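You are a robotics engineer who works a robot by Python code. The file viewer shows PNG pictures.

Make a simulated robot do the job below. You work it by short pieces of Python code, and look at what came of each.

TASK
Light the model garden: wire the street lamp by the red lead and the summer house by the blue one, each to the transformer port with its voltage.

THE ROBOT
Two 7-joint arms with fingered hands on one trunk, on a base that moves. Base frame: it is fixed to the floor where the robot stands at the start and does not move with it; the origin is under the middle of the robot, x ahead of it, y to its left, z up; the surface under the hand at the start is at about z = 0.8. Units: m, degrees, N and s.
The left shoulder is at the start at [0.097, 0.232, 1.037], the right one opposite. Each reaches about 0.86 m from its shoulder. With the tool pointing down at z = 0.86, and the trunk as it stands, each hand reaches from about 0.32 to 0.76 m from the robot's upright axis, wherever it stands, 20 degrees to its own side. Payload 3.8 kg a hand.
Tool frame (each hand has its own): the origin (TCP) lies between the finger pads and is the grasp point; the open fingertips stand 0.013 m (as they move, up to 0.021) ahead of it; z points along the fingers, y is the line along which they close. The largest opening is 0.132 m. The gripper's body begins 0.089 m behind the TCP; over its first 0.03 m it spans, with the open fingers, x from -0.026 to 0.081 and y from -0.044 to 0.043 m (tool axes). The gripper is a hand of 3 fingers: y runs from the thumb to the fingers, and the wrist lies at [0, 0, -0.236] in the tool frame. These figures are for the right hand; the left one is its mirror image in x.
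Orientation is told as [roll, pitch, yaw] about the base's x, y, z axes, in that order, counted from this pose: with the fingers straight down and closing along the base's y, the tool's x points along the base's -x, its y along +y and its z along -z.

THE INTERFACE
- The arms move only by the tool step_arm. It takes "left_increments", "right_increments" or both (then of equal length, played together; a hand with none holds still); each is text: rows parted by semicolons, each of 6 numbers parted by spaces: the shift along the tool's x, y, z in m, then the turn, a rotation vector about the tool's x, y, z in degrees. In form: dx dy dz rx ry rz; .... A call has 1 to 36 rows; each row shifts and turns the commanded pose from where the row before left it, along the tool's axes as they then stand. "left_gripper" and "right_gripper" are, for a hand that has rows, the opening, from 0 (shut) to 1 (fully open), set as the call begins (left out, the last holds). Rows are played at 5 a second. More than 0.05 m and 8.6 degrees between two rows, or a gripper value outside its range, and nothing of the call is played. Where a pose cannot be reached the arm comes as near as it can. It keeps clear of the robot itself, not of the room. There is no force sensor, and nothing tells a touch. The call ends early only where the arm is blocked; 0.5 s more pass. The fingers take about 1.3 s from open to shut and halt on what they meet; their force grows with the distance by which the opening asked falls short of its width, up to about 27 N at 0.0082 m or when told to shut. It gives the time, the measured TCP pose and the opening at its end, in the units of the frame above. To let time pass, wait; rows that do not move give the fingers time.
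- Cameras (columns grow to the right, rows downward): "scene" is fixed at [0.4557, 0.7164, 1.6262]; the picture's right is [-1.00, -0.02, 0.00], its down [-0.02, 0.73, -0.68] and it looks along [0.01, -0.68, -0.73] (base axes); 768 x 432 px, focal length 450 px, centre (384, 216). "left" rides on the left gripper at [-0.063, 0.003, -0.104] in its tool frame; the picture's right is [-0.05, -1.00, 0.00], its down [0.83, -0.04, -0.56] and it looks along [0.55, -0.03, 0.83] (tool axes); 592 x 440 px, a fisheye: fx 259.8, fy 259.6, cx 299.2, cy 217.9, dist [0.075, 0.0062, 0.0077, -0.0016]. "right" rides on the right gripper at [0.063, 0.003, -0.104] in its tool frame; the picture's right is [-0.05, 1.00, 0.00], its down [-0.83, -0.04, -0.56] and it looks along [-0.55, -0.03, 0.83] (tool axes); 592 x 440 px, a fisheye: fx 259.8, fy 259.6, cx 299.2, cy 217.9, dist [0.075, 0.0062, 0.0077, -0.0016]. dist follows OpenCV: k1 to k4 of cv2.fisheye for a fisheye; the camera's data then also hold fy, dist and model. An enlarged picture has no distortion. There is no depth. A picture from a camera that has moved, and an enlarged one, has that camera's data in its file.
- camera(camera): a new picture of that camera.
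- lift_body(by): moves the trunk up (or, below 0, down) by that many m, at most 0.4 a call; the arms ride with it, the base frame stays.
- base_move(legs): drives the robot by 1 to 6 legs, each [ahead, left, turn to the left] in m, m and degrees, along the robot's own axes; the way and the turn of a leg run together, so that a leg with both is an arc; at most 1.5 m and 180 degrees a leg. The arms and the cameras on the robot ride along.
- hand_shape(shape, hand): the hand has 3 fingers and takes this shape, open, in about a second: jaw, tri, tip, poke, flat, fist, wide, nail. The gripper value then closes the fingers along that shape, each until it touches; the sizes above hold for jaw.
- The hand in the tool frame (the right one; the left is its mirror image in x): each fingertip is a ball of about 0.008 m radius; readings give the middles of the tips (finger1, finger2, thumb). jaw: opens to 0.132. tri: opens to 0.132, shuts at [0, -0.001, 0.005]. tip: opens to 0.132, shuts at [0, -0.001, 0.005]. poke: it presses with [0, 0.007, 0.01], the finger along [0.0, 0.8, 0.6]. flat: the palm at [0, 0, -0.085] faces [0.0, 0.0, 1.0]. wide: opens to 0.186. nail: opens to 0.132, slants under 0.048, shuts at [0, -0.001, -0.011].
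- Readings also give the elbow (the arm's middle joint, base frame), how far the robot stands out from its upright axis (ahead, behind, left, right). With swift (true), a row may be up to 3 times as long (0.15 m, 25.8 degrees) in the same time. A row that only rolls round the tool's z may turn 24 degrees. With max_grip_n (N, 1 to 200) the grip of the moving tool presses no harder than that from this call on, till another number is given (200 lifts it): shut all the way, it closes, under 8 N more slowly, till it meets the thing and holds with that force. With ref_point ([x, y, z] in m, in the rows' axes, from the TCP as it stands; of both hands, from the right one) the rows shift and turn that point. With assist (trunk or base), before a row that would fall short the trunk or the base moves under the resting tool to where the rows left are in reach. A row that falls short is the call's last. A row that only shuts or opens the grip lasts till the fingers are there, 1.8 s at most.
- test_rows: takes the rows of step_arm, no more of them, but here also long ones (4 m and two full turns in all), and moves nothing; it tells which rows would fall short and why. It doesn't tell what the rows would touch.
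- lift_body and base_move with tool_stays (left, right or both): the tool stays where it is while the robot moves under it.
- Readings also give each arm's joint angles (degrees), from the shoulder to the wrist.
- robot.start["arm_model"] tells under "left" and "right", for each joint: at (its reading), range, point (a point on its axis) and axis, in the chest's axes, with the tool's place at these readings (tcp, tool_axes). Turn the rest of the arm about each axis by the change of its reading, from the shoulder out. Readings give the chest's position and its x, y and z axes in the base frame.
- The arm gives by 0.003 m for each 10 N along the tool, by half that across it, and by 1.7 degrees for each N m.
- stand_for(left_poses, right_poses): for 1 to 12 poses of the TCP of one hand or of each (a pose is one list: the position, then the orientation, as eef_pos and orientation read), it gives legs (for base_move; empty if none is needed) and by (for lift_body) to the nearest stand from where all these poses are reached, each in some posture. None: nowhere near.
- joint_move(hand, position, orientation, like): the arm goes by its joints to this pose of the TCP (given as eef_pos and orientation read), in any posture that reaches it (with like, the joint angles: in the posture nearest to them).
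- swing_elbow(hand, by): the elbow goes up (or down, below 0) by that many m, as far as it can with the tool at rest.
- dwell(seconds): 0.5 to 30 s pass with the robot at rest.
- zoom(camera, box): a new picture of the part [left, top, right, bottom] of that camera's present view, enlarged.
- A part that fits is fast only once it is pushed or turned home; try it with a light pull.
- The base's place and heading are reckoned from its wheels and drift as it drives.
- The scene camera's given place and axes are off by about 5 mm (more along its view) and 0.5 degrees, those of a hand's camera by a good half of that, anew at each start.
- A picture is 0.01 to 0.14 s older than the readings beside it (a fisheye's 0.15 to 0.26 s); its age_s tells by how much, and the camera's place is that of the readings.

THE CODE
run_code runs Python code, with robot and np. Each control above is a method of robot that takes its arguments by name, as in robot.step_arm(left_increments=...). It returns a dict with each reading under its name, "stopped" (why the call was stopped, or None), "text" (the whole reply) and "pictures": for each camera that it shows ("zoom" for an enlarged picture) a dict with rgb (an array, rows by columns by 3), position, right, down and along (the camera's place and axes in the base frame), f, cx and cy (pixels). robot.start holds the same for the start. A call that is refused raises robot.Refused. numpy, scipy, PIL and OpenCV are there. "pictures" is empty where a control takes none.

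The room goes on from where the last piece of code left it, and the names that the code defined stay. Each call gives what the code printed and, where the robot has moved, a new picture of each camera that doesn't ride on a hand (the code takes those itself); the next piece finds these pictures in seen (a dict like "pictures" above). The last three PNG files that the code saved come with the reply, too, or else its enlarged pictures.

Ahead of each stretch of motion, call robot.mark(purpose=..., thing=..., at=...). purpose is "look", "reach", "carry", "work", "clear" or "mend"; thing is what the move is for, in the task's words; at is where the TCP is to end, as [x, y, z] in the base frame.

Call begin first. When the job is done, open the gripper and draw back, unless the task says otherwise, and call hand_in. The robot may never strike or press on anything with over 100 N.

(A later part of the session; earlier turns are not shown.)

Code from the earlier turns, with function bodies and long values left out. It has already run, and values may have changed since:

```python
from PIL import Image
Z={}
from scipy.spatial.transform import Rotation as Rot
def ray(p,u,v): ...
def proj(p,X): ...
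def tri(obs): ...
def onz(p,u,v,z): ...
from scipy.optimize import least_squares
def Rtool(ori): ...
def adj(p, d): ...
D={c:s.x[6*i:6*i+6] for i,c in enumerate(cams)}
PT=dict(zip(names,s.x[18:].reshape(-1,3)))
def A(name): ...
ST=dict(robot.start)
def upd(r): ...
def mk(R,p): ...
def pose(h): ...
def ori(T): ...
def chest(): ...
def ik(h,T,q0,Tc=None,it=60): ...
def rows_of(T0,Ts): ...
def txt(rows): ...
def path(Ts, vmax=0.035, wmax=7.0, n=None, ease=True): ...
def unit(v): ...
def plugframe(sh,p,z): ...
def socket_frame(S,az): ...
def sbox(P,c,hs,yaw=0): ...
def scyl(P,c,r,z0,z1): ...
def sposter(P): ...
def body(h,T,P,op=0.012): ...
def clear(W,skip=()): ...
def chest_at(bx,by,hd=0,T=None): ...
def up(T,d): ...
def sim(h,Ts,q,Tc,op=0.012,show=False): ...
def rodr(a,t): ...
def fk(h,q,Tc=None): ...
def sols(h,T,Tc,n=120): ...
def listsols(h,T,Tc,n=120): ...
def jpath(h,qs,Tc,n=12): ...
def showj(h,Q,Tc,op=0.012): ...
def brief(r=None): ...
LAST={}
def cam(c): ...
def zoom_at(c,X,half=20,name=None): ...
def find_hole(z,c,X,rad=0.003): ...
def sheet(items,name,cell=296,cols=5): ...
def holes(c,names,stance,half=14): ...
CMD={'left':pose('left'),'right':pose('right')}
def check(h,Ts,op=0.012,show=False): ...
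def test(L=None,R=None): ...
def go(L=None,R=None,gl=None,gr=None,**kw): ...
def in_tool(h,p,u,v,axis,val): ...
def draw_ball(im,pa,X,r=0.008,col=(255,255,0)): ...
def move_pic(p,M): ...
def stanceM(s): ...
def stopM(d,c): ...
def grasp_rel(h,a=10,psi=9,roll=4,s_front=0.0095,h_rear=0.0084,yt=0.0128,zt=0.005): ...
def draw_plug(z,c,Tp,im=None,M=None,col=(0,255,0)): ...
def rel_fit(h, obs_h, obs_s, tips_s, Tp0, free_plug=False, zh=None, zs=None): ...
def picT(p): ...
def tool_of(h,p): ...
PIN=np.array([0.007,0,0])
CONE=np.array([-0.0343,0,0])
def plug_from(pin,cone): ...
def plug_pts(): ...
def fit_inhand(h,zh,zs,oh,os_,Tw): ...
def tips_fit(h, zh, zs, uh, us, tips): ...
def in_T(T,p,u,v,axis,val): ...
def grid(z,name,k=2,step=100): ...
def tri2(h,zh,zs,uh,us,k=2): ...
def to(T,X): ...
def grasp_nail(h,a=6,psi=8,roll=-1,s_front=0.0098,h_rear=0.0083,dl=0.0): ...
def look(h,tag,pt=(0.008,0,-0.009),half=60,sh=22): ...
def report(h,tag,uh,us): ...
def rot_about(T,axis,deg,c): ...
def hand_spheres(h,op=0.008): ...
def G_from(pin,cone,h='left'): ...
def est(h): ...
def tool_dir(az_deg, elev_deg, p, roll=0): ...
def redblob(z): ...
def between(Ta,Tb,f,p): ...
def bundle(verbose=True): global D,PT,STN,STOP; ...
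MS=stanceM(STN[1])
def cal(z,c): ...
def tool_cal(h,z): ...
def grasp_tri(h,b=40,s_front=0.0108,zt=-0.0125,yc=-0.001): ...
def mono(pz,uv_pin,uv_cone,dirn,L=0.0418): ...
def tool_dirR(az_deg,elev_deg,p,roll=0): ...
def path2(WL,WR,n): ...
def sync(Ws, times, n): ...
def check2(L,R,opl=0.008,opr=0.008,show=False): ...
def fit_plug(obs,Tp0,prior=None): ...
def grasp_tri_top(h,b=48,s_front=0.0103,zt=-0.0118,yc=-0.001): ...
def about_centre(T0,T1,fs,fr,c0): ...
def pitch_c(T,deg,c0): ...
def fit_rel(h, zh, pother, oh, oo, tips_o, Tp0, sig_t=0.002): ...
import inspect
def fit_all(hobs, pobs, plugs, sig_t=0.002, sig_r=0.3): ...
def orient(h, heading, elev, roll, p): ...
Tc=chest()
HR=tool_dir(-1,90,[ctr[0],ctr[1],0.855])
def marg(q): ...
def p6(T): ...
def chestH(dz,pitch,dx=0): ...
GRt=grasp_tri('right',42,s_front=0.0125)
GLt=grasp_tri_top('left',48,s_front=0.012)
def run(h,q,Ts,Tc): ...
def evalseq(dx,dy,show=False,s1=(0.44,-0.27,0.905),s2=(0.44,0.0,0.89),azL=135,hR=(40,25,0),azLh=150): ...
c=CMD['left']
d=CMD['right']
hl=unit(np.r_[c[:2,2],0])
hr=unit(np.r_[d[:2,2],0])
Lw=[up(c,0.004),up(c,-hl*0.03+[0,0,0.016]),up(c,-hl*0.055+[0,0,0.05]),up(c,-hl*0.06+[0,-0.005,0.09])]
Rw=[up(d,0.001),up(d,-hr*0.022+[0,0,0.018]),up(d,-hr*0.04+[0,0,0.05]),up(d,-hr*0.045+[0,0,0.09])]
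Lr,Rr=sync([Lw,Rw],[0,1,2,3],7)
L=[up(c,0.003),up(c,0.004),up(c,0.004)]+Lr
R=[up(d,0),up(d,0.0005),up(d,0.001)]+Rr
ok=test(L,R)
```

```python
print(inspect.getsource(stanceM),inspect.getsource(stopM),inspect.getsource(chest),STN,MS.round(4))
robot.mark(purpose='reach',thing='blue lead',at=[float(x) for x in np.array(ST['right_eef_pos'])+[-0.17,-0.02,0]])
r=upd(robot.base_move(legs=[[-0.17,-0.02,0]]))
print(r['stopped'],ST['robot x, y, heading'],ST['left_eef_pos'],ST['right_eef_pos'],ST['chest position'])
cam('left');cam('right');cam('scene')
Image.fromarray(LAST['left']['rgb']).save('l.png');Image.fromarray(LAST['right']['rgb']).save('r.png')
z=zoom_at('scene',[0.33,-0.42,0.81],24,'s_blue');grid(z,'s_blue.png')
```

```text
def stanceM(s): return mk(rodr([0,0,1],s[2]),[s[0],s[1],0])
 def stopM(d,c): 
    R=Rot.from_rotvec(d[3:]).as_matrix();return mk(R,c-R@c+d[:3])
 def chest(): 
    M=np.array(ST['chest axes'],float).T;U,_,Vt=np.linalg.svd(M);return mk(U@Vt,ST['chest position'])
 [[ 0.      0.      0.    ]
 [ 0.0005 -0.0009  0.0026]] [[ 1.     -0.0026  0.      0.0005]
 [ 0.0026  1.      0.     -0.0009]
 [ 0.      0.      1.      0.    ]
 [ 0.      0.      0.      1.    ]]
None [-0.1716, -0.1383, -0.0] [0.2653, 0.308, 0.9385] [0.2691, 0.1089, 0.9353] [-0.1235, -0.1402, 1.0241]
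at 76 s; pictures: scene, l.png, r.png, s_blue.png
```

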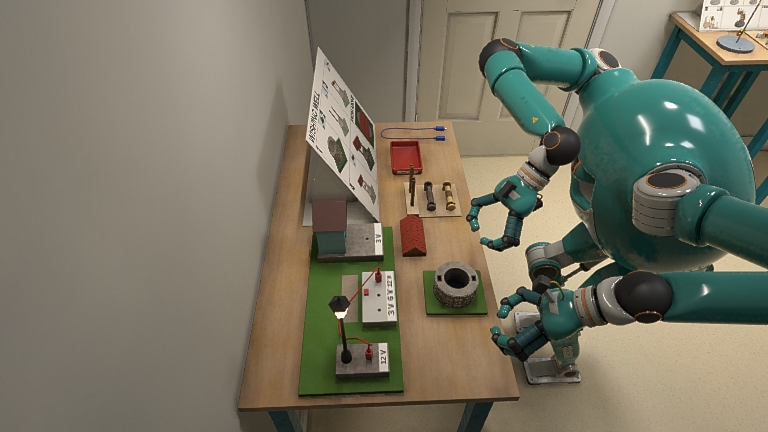

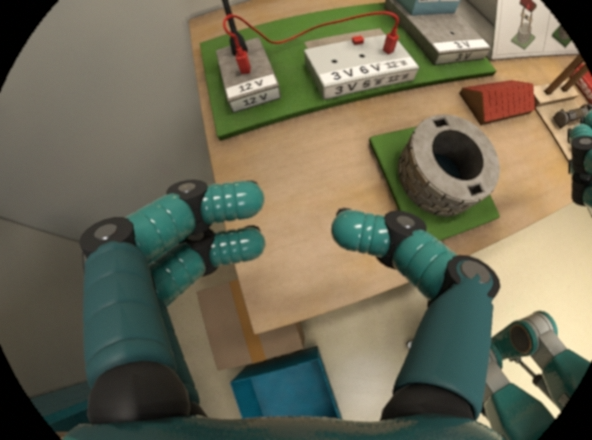

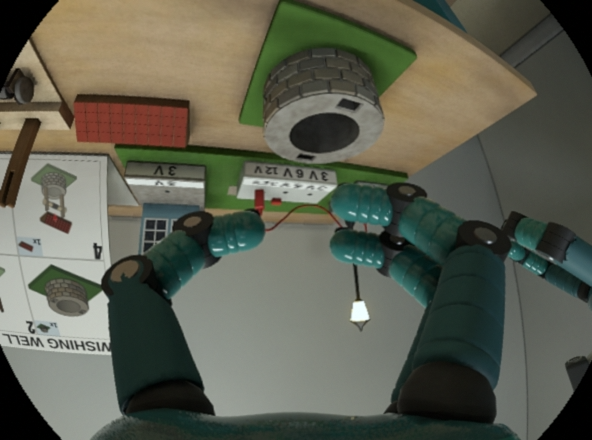

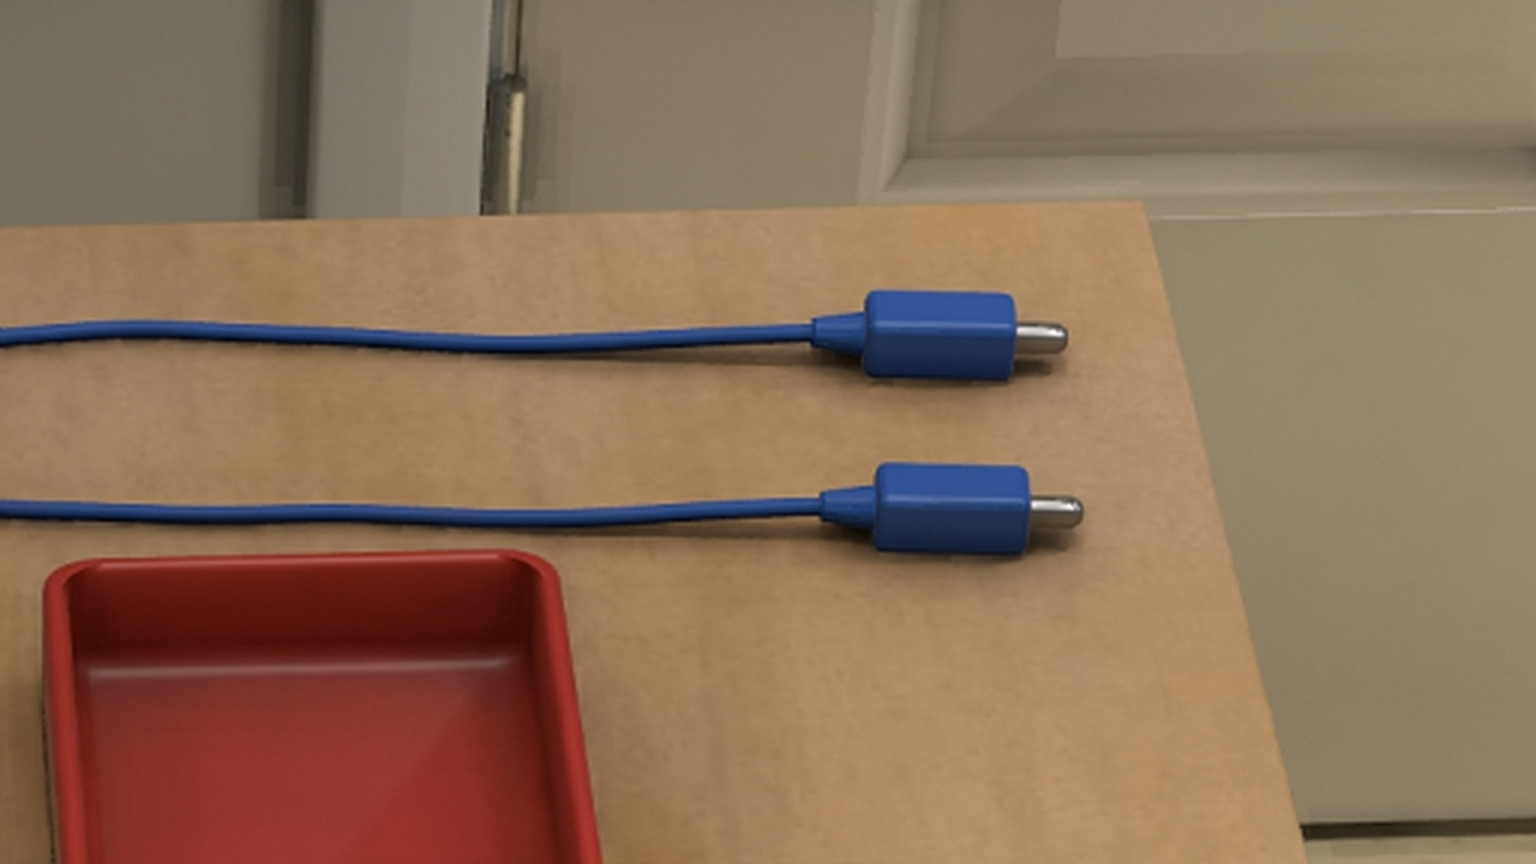

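```python
itl,ol=holes('left',['3V','6V','house'],2)
itr,orr=holes('right',['3V','6V','house'],2)
sheet(itl+itr,'sheet.png')
ps=cal(Z['s_blue'],'scene')
b2pin=onz(ps,1054/2,338/2,0.807);b2cone=onz(ps,813/2,333/2,0.807);b1pin=onz(ps,1069/2,512/2,0.807);b1cone=onz(ps,822/2,506/2,0.807)
print(b2pin,b2cone,b1pin,b1cone)
```

```text
left 3V (array([333.4835, 327.6585]), np.float64(0.9718972876795391), array([44.5861, 24.2276]), np.float64(23.967882840268015))
left 6V (array([338.6119, 333.8285]), np.float64(0.9524126263003774), array([44.6523, 25.1891]), np.float64(23.857218904262364))
left house (array([329.3757, 342.9639]), np.float64(0.774880393807772), array([43.3002, 27.4079]), np.float64(22.885627236573537))
right 3V (array([287.2772, 283.846 ]), np.float64(0.4881223441734064), array([-11.2718, -15.715 ]), np.float64(17.82071809297304))
right 6V (array([284.0923, 276.4483]), np.float64(0.5073817188581807), array([-15.8076, -16.8851]), np.float64(18.439846403304475))
right house (array([263.2134, 275.9445]), np.float64(0.4544239769586181), array([-39.0287, -21.5761]), np.float64(20.41516655570454))
[ 0.278  -0.4528  0.807 ] [ 0.3197 -0.4538  0.807 ] [ 0.2796 -0.4026  0.807 ] [ 0.3212 -0.4038  0.807 ]
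at 76 s; pictures: sheet.png
```

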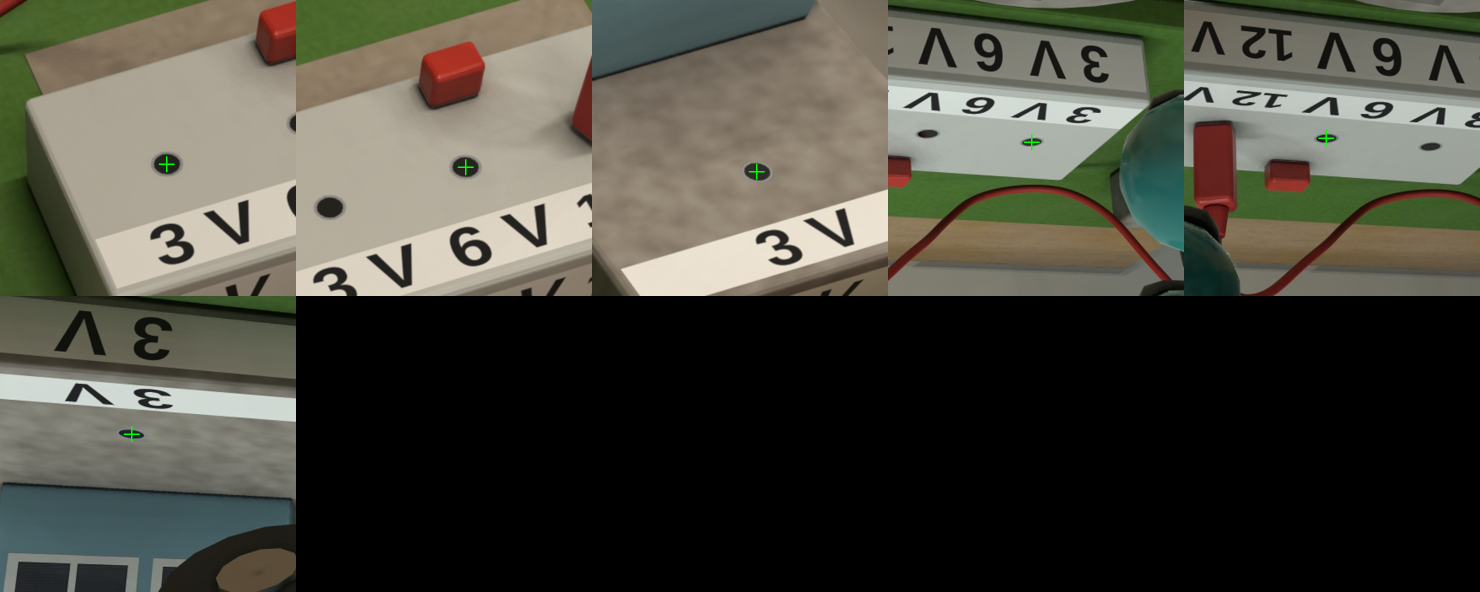

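```python
obs=ol+orr
def resM(x):
    M0=stanceM(x[:3]);r=[]
    for n,c,st,z,u,v,sg in obs:
        i=0 if c=='left' else 1
        M=M0@stopM(x[3+6*i:9+6*i],np.array(z['position']))
        r+=list((proj(move_pic(adj(z,D[c]),M),PT[n])-[u,v])/1.5)
    for i in range(2): r+=list(x[3+6*i:6+6*i]/0.0012)+list(x[6+6*i:9+6*i]/np.radians(0.2))
    r+=[x[0]/0.01,x[1]/0.01,(x[2]-0.0026)/0.006]
    return np.array(r)
s=least_squares(resM,np.zeros(15),x_scale=[0.001,0.001,0.003]+([0.001]*3+[0.003]*3)*2);print(s.fun.round(1),s.x.round(4))
STN=np.vstack([STN,s.x[:3]]);MS=stanceM(STN[2])
for i,h in enumerate(('left','right')):
    z=[o[3] for o in obs if o[1]==h][0]
    CMD[h]=MS@stopM(s.x[3+6*i:9+6*i],np.array(z['position']))@tool_of(h,z);print(h,CMD[h][:3,3],est(h)[:3,3])
Tc=MS@chest()
b2=plug_from(b2pin,b2cone);b1=plug_from(b1pin,b1cone)
ctr=(b2@[-0.01265,0,0,1])[:3];hd=np.degrees(np.arctan2(-b2[1,0],-b2[0,0]));print(ctr,hd)
HR=tool_dir(hd,90,[ctr[0],ctr[1],0.842])
c=CMD['right']
W=[c,between(c,HR,0.25,[0.285,-0.03,0.955]),between(c,HR,0.6,[0.292,-0.22,0.95]),between(c,HR,0.93,[0.297,-0.405,0.905]),HR]
Rp=path(W,vmax=0.04)
qR,P,e,w=sim('right',Rp,np.array(ST['right_joint angles']),Tc,0.022,True);print(len(Rp),e,w)
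qpick=ik('right',up(HR,-0.039),qR,Tc)[0];print(qpick.round())
```

```text
[-0.1  0.1 -0.  -0.1  0.1 -0.  -0.2 -0.   0.2 -0.1  0.   0.1 -0.2  0.1  0.4 -0.5 -0.2 -0.2  0.3 -0.1  0.1 -0.3 -0.3 -0.   0.5  0.4 -0.1] [ 0.0052  0.0039  0.0022 -0.0003  0.0001  0.0005 -0.0018 -0.0008 -0.0007  0.0003 -0.0001  0.0002 -0.001  -0.001  -0.0001]
left [0.2701 0.3132 0.937 ] [0.27   0.3129 0.9375]
right [0.2753 0.1129 0.9377] [0.2745 0.1132 0.9364]
[ 0.2979 -0.4533  0.807 ] -1.3366230074920304
[0.2758 0.1072 0.9387] [142.  15. -78.  94.  69. -80.  -1.] 0.0001 [ 0.2122 -0.2532  1.1386]
[0.2769 0.0933 0.9413] [142.  17. -77.  96.  70. -81.  -1.] 0.0 [ 0.2159 -0.265   1.1407]
[0.2787 0.07   0.9453] [141.  21. -76.  99.  73. -82.  -1.] 0.0 [ 0.2212 -0.2849  1.1437]
[0.281  0.0374 0.9502] [140.  26. -75. 103.  76. -84.  -1.] 0.0 [ 0.2268 -0.3131  1.1467]
[0.2834 0.0001 0.9539] [139.  31. -74. 107.  79. -85.  -1.] 0.0 [ 0.2305 -0.346   1.1483]
[ 0.2853 -0.0373  0.955 ] [138.  37. -72. 111.  82. -86.  -2.] 0.0 [ 0.2314 -0.3792  1.1476]
[ 0.287  -0.0749  0.9547] [136.  43. -71. 114.  86. -87.  -3.] 0.0 [ 0.2292 -0.4126  1.1455]
[ 0.2885 -0.1127  0.9539] [135.  49. -70. 117.  89. -88.  -5.] 0.0 [ 0.2235 -0.446   1.1426]
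[ 0.2898 -0.1504  0.9529] [133.  55. -69. 119.  93. -89.  -7.] 0.0 [ 0.2144 -0.4786  1.1391]
[ 0.291  -0.188   0.9514] [132.  60. -68. 120.  96. -89. -10.] 0.0 [ 0.2019 -0.5098  1.1353]
[ 0.2922 -0.2253  0.9497] [130.  66. -68. 121.  99. -90. -13.] 0.0 [ 0.1866 -0.5386  1.1313]
[ 0.2933 -0.2639  0.9459] [128.  72. -67. 121. 101. -91. -17.] 0.0 [ 0.1681 -0.5663  1.1265]
[ 0.2945 -0.3035  0.9391] [126.  78. -67. 121. 103. -92. -22.] 0.0 [ 0.1473 -0.5915  1.1211]
[ 0.2955 -0.3419  0.9297] [123.  83. -68. 120. 105. -92. -27.] 0.0 [ 0.1265 -0.6121  1.1159]
[ 0.2964 -0.3772  0.9178] [121.  87. -69. 118. 105. -93. -31.] 0.0 [ 0.1084 -0.6273  1.1112]
[ 0.297  -0.4072  0.9037] [118.  90. -70. 117. 105. -93. -35.] 0.0 [ 0.0949 -0.6375  1.1069]
[ 0.2975 -0.4291  0.8822] [115.  92. -71. 116. 104. -91. -38.] 0.0 [ 0.0839 -0.6455  1.1016]
[ 0.2977 -0.4428  0.8611] [113.  93. -73. 116. 102. -88. -40.] 0.0 [ 0.0783 -0.6498  1.0967]
[ 0.2978 -0.4503  0.8476] [111.  94. -74. 116. 101. -87. -41.] 0.0 [ 0.076  -0.6518  1.0935]
[ 0.2979 -0.4533  0.842 ] [110.  94. -74. 115. 101. -86. -41.] 0.0001 [ 0.0752 -0.6525  1.0922]
20 0.0001 {'fing': ('tray', 0.07), 'hand': ('table', 0.116), 'arm': ('tray', 0.235)}
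[107.  93. -76. 116.  97. -81. -41.]
at 76 s; pictures: none, as the robot has not moved
```

```python
if test(None,Rp):
    robot.mark(purpose='reach',thing='blue lead plug',at=[float(x) for x in HR[:3,3]])
    r=go(None,Rp,gr=0.16)
    cam('right');cam('scene')
    Image.fromarray(LAST['right']['rgb']).save('r.png')
    z=zoom_at('right',ctr,55,'r_p');grid(z,'r_p.png')
    z=zoom_at('scene',ctr+[0,0.01,0.02],22,'s_p');grid(z,'s_p.png')
    for X in(b2pin,b2cone,b1pin,b1cone): print((proj(cal(Z['r_p'],'right'),X)*2).round())
```

```text
['every row is in reach']
right t 80.7 pos [0.2902, -0.4574, 0.8387] err mm [-7.7 -4.1 -3.3] deg [-0.1  -0.1   0.04] w 0.0214 tips [[0.0118, 0.0198, -0.0108], [-0.0115, 0.0183, -0.0094], [0.0005, -0.0185, -0.0129]] q [109.0, 93.9, -72.5, 116.3, 100.7, -86.3, -40.7] elbow [0.0706, -0.6598, 1.0893] chest [-0.1232, -0.1427, 1.0242]
[481. 170.]
[524. 843.]
[1457.  127.]
[1358.  811.]
at 81 s; pictures: scene, r.png, r_p.png, s_p.png
```

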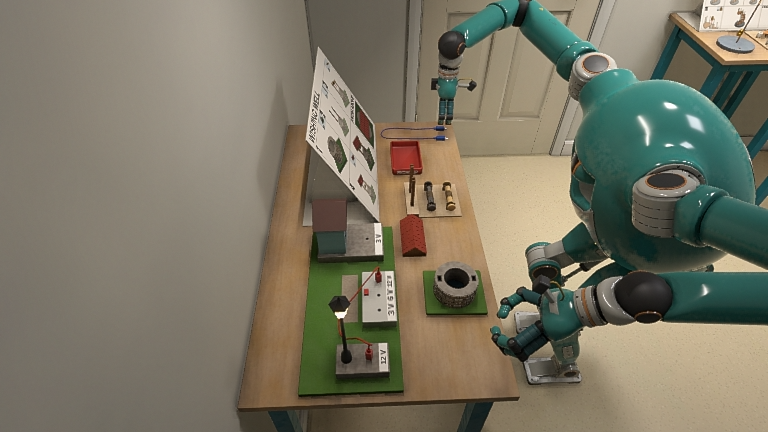

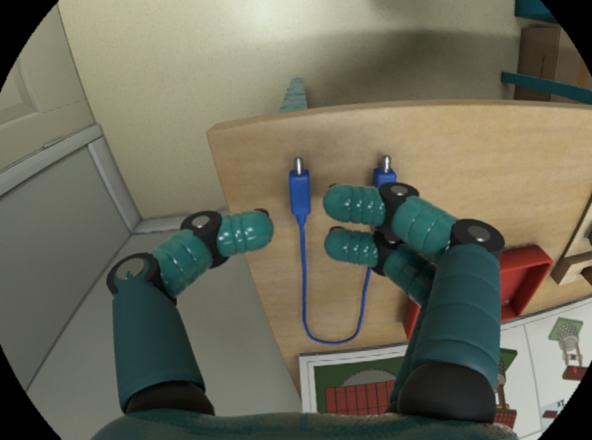

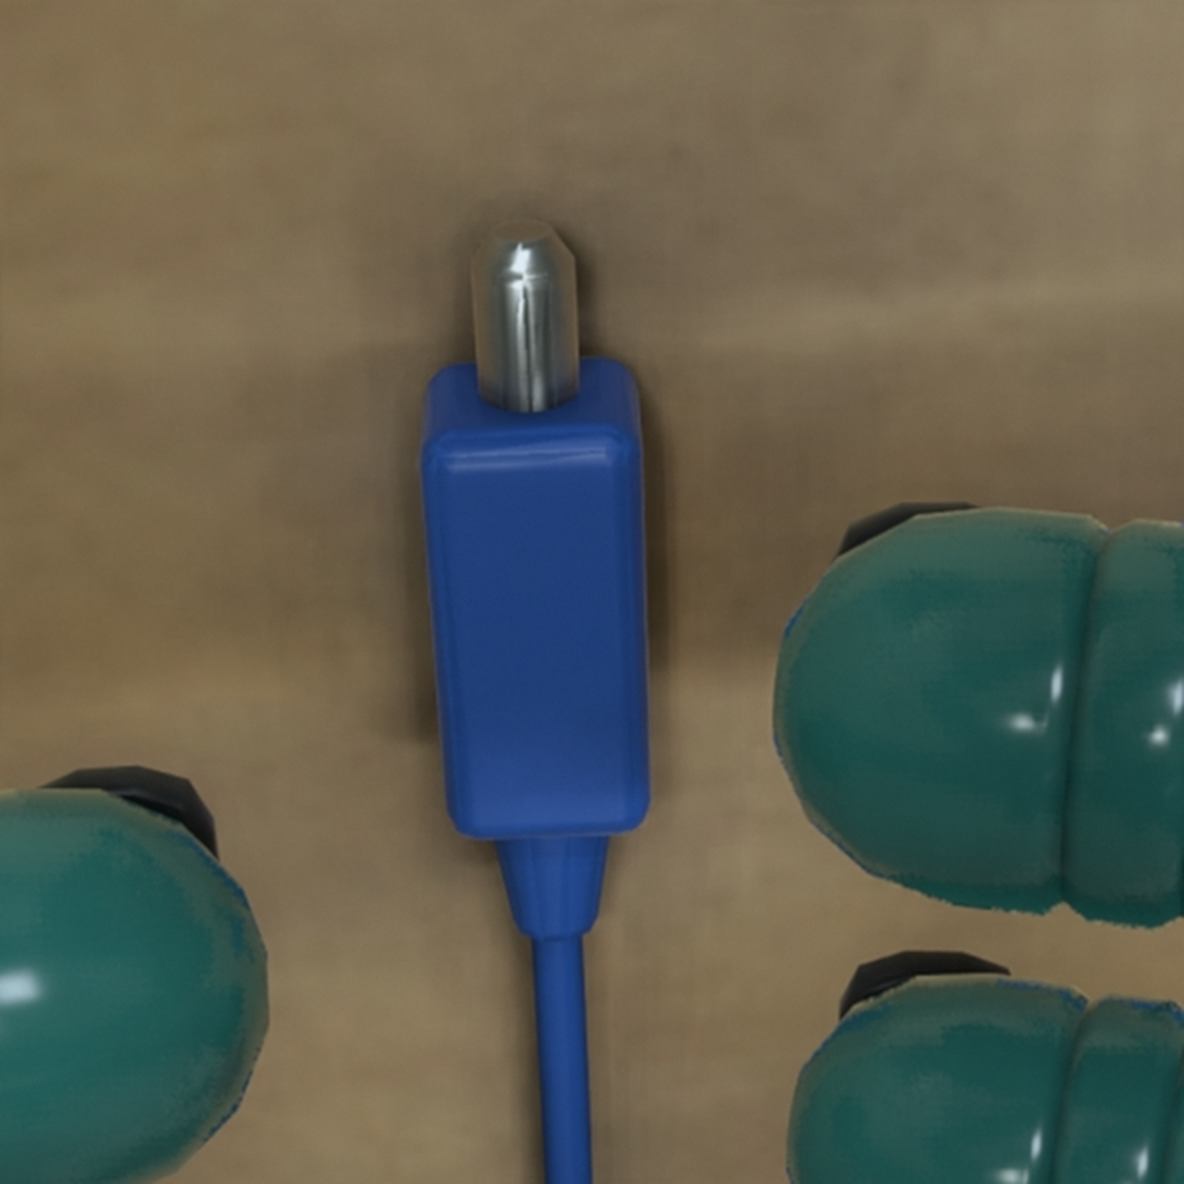

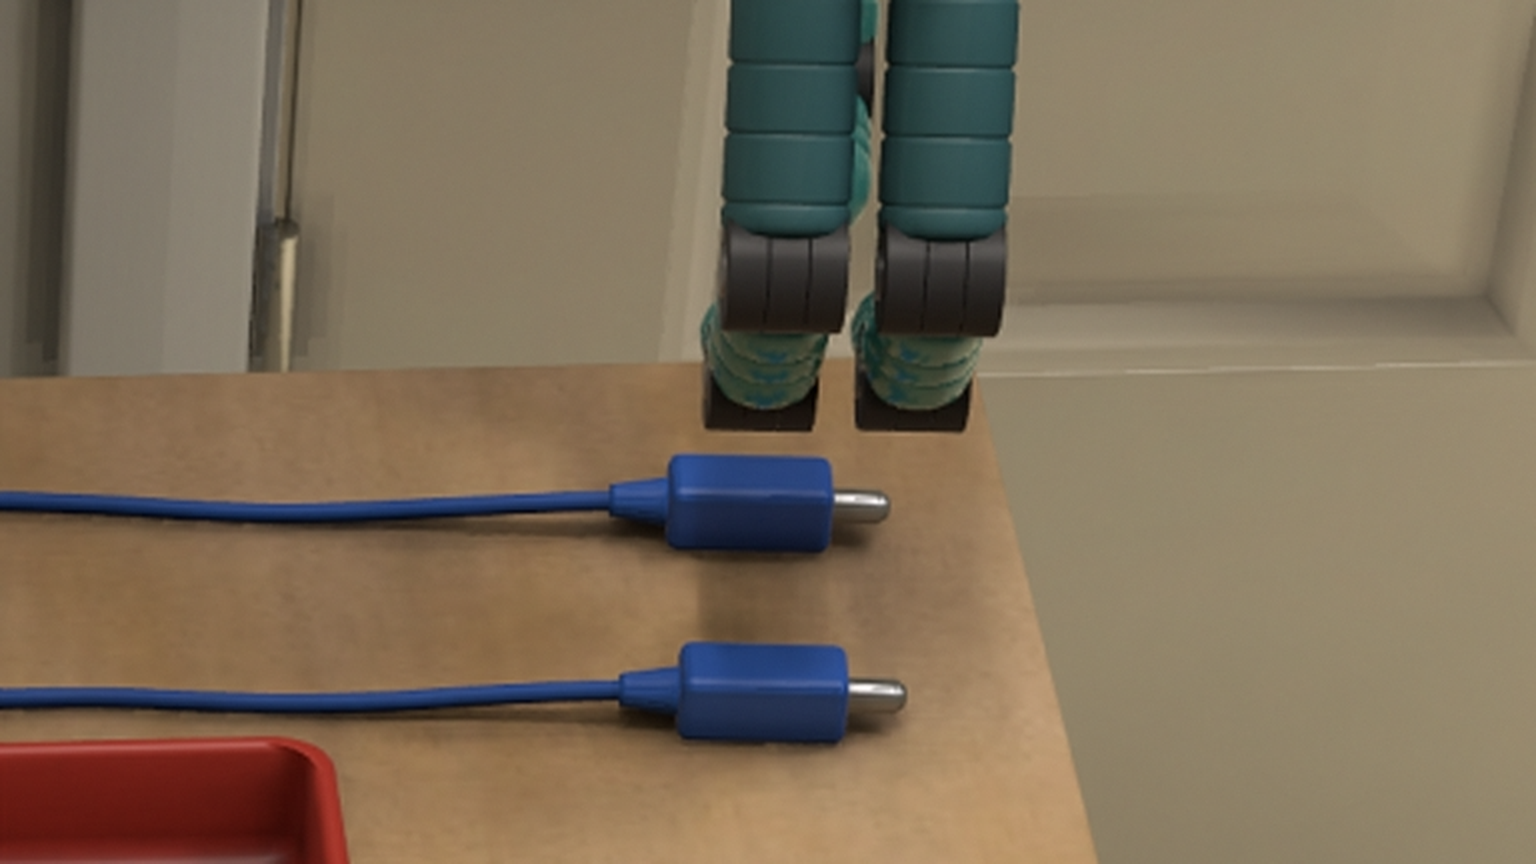

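```python
pr=cal(Z['r_p'],'right')
obs=[(pr,PIN,524,262,2),(pr,[0,0,0],529,392,3),(pr,CONE,557,927,3),(pr,[-0.0251,0,-0.0057],551,836,2),(pr,[-0.0003,0,-0.0056],531,440,3),(pr,[-0.012,0.0059,-0.005],435,650,8),(pr,[-0.012,-0.0059,-0.005],646,640,8)]
print(b2.round(3))
obs[5]=(pr,[-0.012,0.0059,-0.005],646,640,5);obs[6]=(pr,[-0.012,-0.0059,-0.005],433,650,5)
Tp=fit_plug(obs,b2,lambda T:[(T[2,3]-0.807)/0.0015,T[2,0]/0.005,T[2,1]/0.005])
print(Tp.round(4));TR=tool_cal('right',Z['r_p']);print(TR[:3,3],est('right')[:3,3],CMD['right'][:3,3])
print('plug centre in tool',(np.linalg.inv(TR)@Tp@[-0.01265,0,0,1])[:3].round(4),(np.linalg.inv(TR)@Tp)[:3,:3].round(3))
z=zoom_at('right',b1pin,30,'r_p1');grid(z,'r_p1.png');print(proj(cal(z,'right'),b1pin+Tp[:3,3]-b2[:3,3])*2)
# scene check of hand position
ps=cal(Z['s_p'],'scene')
for X in([0.012,0.04,-0.01],[-0.012,0.04,-0.01]): print((proj(ps,(TR@np.r_[X,1])[:3]-(Tp[:3,3]-b2[:3,3]))*2).round())
```

```text
[[-1.     0.023  0.     0.285]
 [ 0.023  1.     0.    -0.453]
 [ 0.     0.    -1.     0.807]
 [ 0.     0.     0.     1.   ]]
res [-0.   1.   0.2 -0.2 -0.  -1.7 -0.1  1.1 -0.1 -0.1  0.2 -1.2 -0.  -1.3  1.2 -0.3 -0. ]
[[-0.9996  0.0289  0.0017  0.2897]
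 [ 0.0289  0.9996 -0.0001 -0.4511]
 [-0.0017 -0.0001 -1.      0.8088]
 [ 0.      0.      0.      1.    ]]
[ 0.2964 -0.4526  0.8409] [ 0.2964 -0.4528  0.8398] [ 0.2979 -0.4533  0.842 ]
plug centre in tool [-0.0059  0.0013  0.032 ] [[ 1.    -0.009 -0.002]
 [ 0.009  1.     0.001]
 [ 0.002 -0.002  1.   ]]
[507.0103 597.4645]
[904. 425.]
[746. 422.]
at 81 s; pictures: r_p1.png
```

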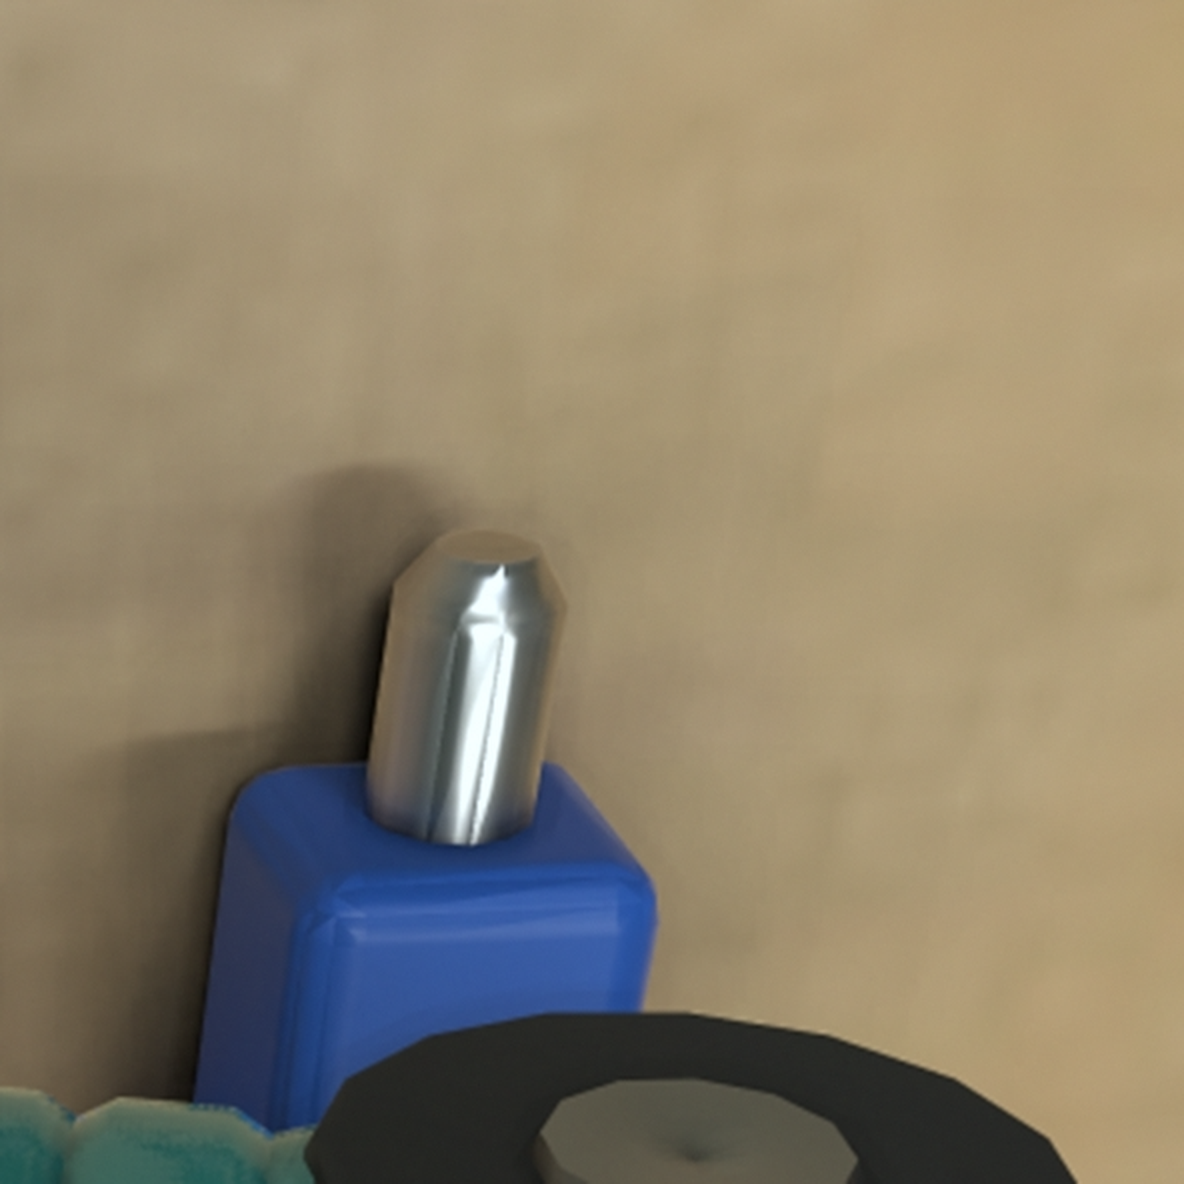

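```python
Tp_rel=np.linalg.inv(TR)@Tp
Tp_rel[:3,3]+=np.array([-0.001,0,0.0012])
CMD['right']=TR.copy();Tp=TR@Tp_rel
Gp=mk(Rot.from_euler('x',-1.2,degrees=True).as_matrix(),[-0.01265,-0.0005,0.0045])   # tool in plug frame
T1=Tp@Gp
for nm,X in(('DIP',[0,0.038,-0.0185]),('F',[0,0.017,-0.011]),('T',[0,-0.017,-0.0129])): print(nm,((T1@np.r_[X,1])[:3]-Tp[:3,3]+[0,0,0.006]).round(4))
R=path([TR,up(T1,0.02),up(T1,0.008),T1],n=7)
for T in R: print(T[:3,3])
```

```text
DIP [0.0137 0.0367 0.0208]
F [0.0131 0.0159 0.0129]
T [ 0.0121 -0.0181  0.0141]
[ 0.2979 -0.4525  0.8386]
[ 0.3011 -0.4522  0.8326]
[ 0.3031 -0.452   0.826 ]
[ 0.3033 -0.452   0.8192]
[ 0.3033 -0.452   0.8122]
[ 0.3033 -0.452   0.8057]
[ 0.3033 -0.452   0.8031]
at 81 s; pictures: none, as the robot has not moved
```

```python
T1=up(T1,-0.0018)
R=path([TR,up(T1,0.021),up(T1,0.009),T1],n=8)
robot.mark(purpose='reach',thing='blue lead plug',at=[float(x) for x in T1[:3,3]])
r=go(None,R,gr=0.135)
cam('right');cam('scene')
Image.fromarray(LAST['right']['rgb']).save('r.png')
z=zoom_at('right',(pose('right')@[0,0,-0.006,1])[:3],65,'r_q');grid(z,'r_q.png')
z=zoom_at('scene',ctr+[0,0.02,0.01],22,'s_q');grid(z,'s_q.png')
```

```text
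right t 82.6 pos [0.2966, -0.4559, 0.8004] err mm [-6.7 -3.9 -0.9] deg [ 0.21  0.29 -0.24] w 0.0181 tips [[0.012, 0.0176, -0.0114], [-0.0118, 0.0174, -0.0115], [-0.0002, -0.0181, -0.0121]] q [106.5, 92.4, -76.8, 114.9, 98.2, -79.7, -41.3] elbow [0.0771, -0.659, 1.0813] chest [-0.1226, -0.1421, 1.0249]
at 83 s; pictures: scene, r.png, r_q.png, s_q.png
```

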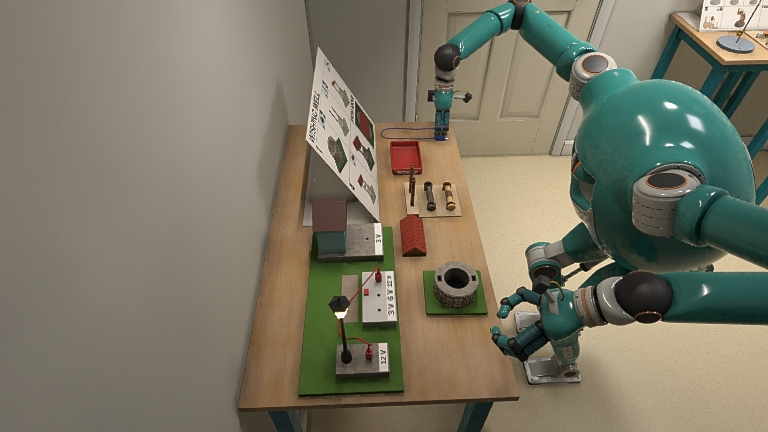

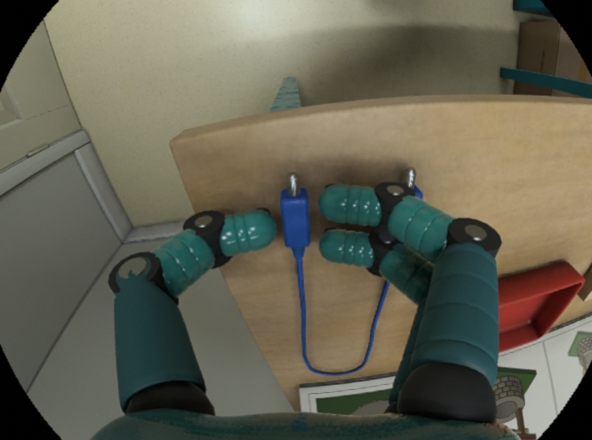

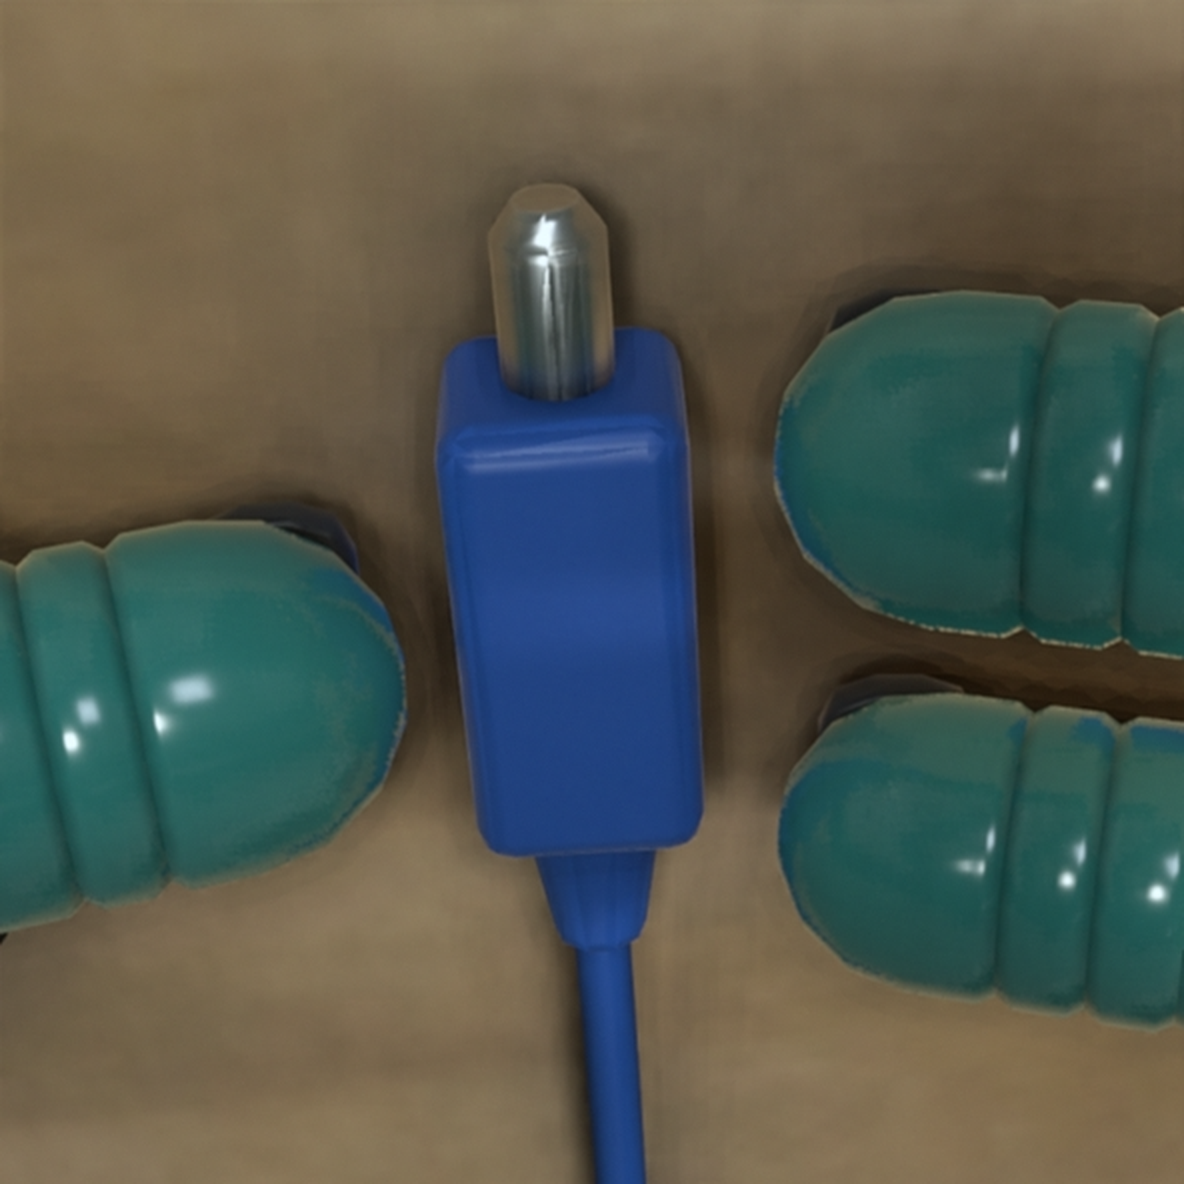

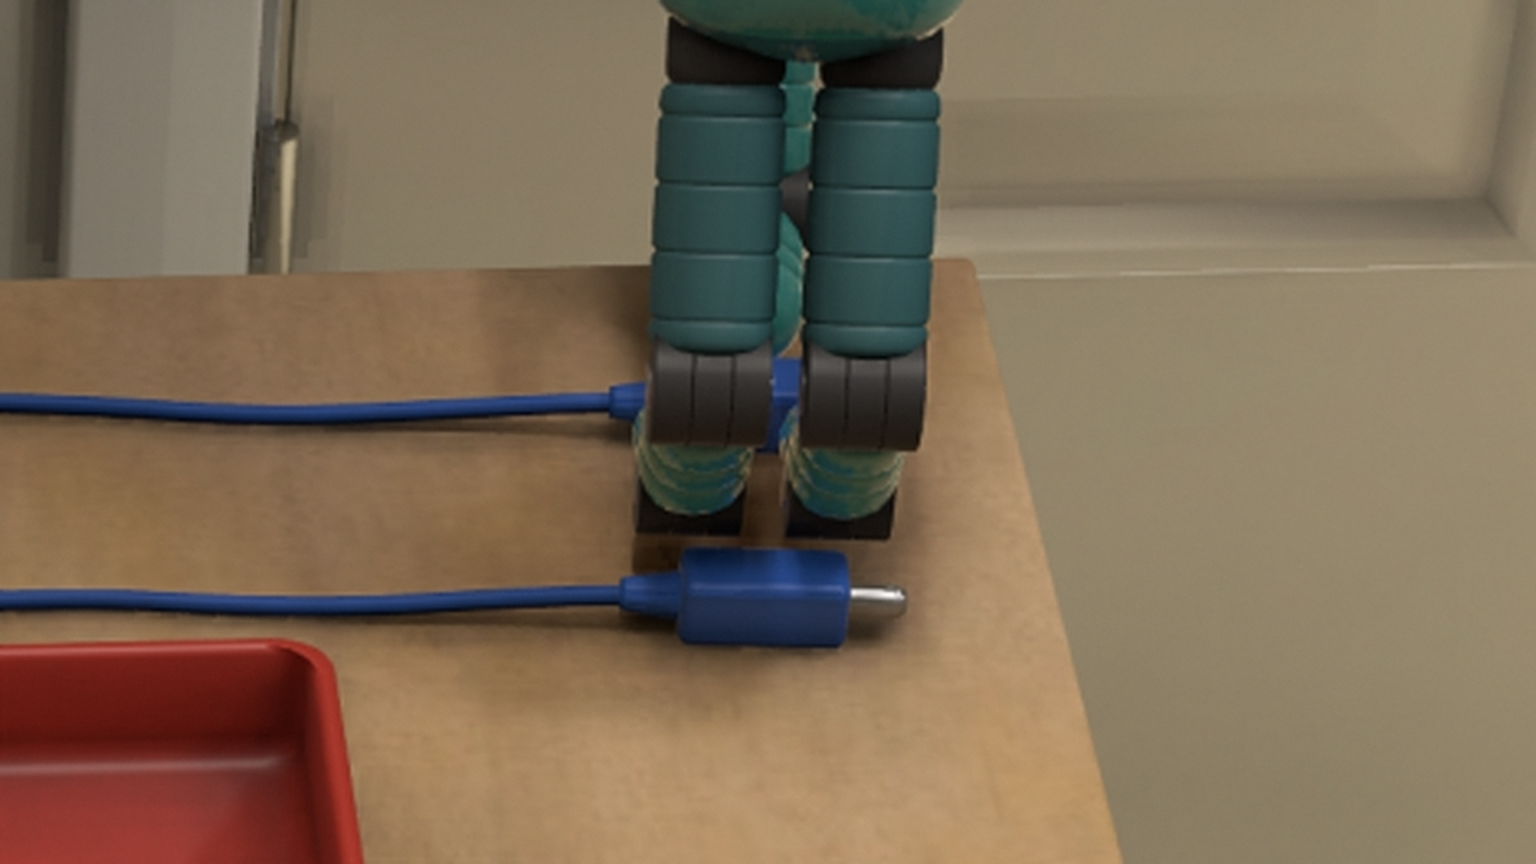

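```python
pr=cal(Z['r_q'],'right');TR=tool_cal('right',Z['r_q'])
obs=[(pr,PIN,549,236,2),(pr,[0,0,0],557,376,3),(pr,CONE,604,935,3),(pr,[-0.0251,0,-0.0057],590,852,2),(pr,[-0.0003,0,-0.0056],563,440,3),(pr,[-0.012,0.0059,-0.005],697,650,5),(pr,[-0.012,-0.0059,-0.005],457,660,5)]
Tq=fit_plug(obs,Tp,lambda T:[T[2,0]/0.005,T[2,1]/0.005])
print('plug centre in tool',(np.linalg.inv(TR)@Tq@[-0.01265,0,0,1])[:3].round(4),(np.linalg.inv(TR)@Tq)[:3,:3].round(3))
im=np.ascontiguousarray(Z['r_q']['rgb']).copy()
for X,r_ in zip(ST['right_fingertips'],(0.008,0.008,0.009)):
    draw_ball(im,pr,(TR@np.r_[X,1])[:3],r_,(255,255,0));print((np.linalg.inv(Tq)@TR@np.r_[X,1])[:3].round(4))
grid({'rgb':im},'d.png')
```

```text
res [-0.   0.5  0.3 -0.3 -0.7 -2.1  0.6  2.2 -0.4 -0.3  0.1 -1.5 -0.2 -1.  -0.2  0. ]
plug centre in tool [ 0.0017 -0.0004 -0.0069] [[ 1.    -0.002 -0.004]
 [ 0.002  1.    -0.027]
 [ 0.004  0.027  1.   ]]
[-0.0024  0.0179 -0.005 ]
[-0.0262  0.0177 -0.0051]
[-0.0146 -0.0178 -0.0047]
at 83 s; pictures: d.png
```

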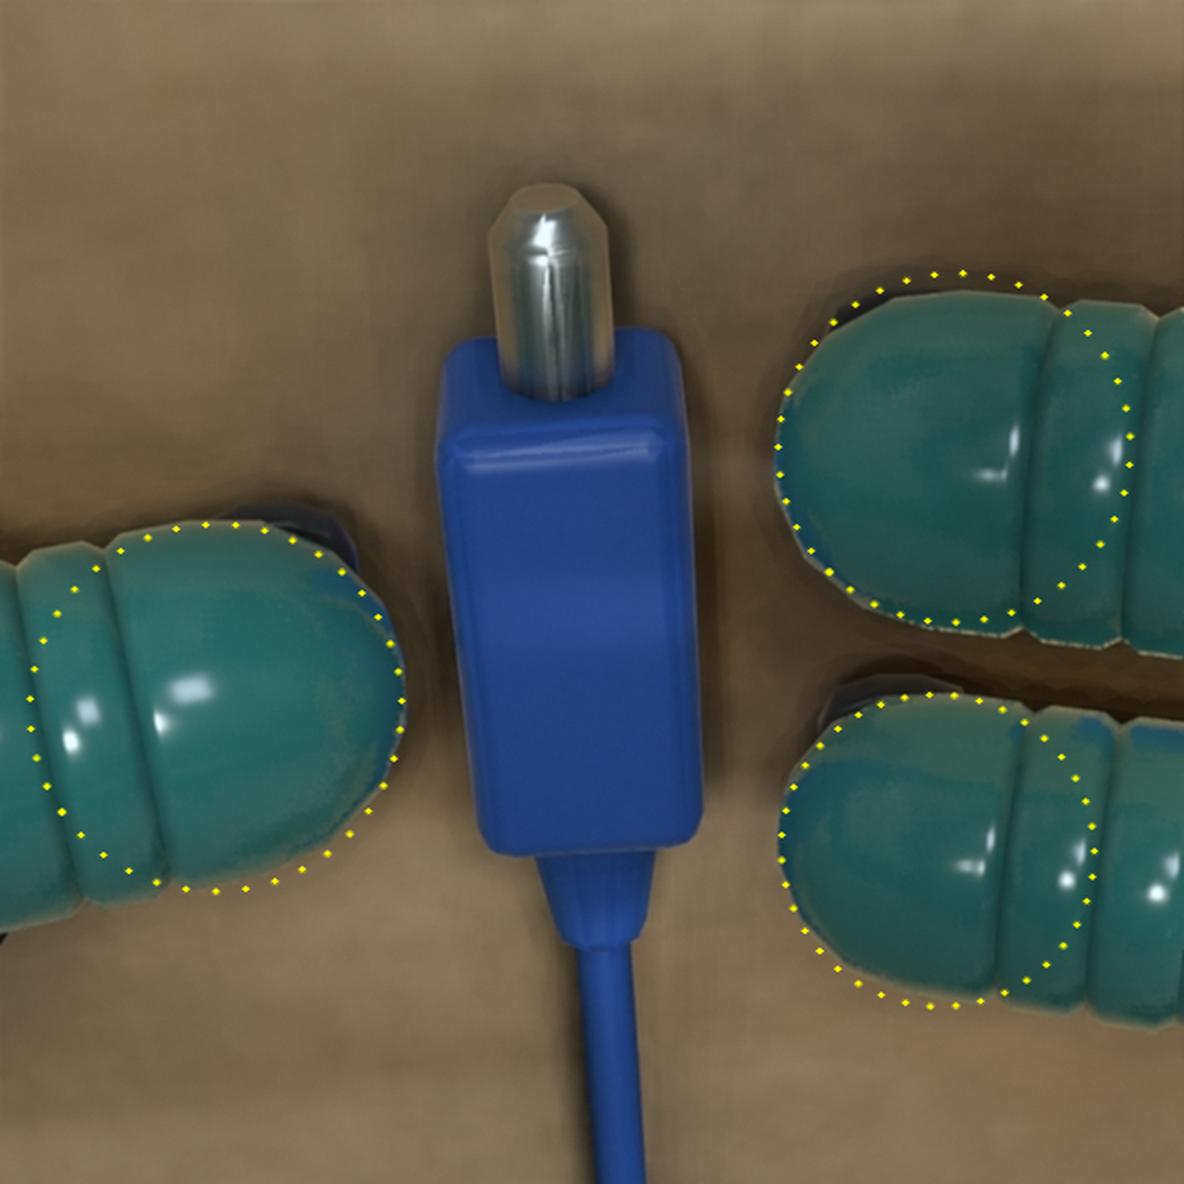

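```python
c=CMD['right'];T2=up(c,[-0.0006,0,-0.0014])
robot.mark(purpose='reach',thing='blue lead plug',at=[float(x) for x in T2[:3,3]])
r=go(None,[T2]*5,gr=0,max_grip_n=5)
cam('right');cam('scene')
z=zoom_at('right',(pose('right')@[0,0,-0.006,1])[:3],65,'r_q2');grid(z,'r_q2.png')
```

```text
right t 83.8 pos [0.2956, -0.4547, 0.798] err mm [-7.1 -2.7 -1.9] deg [ 0.21  0.19 -0.24] w 0.0094 tips [[0.0119, 0.0123, -0.0109], [-0.0115, 0.0113, -0.011], [0.0002, -0.0144, -0.0132]] q [106.3, 92.5, -76.8, 115.2, 98.0, -79.5, -41.1] elbow [0.0758, -0.6607, 1.0791] chest [-0.1226, -0.1421, 1.0249]
at 84 s; pictures: scene, r_q2.png
```

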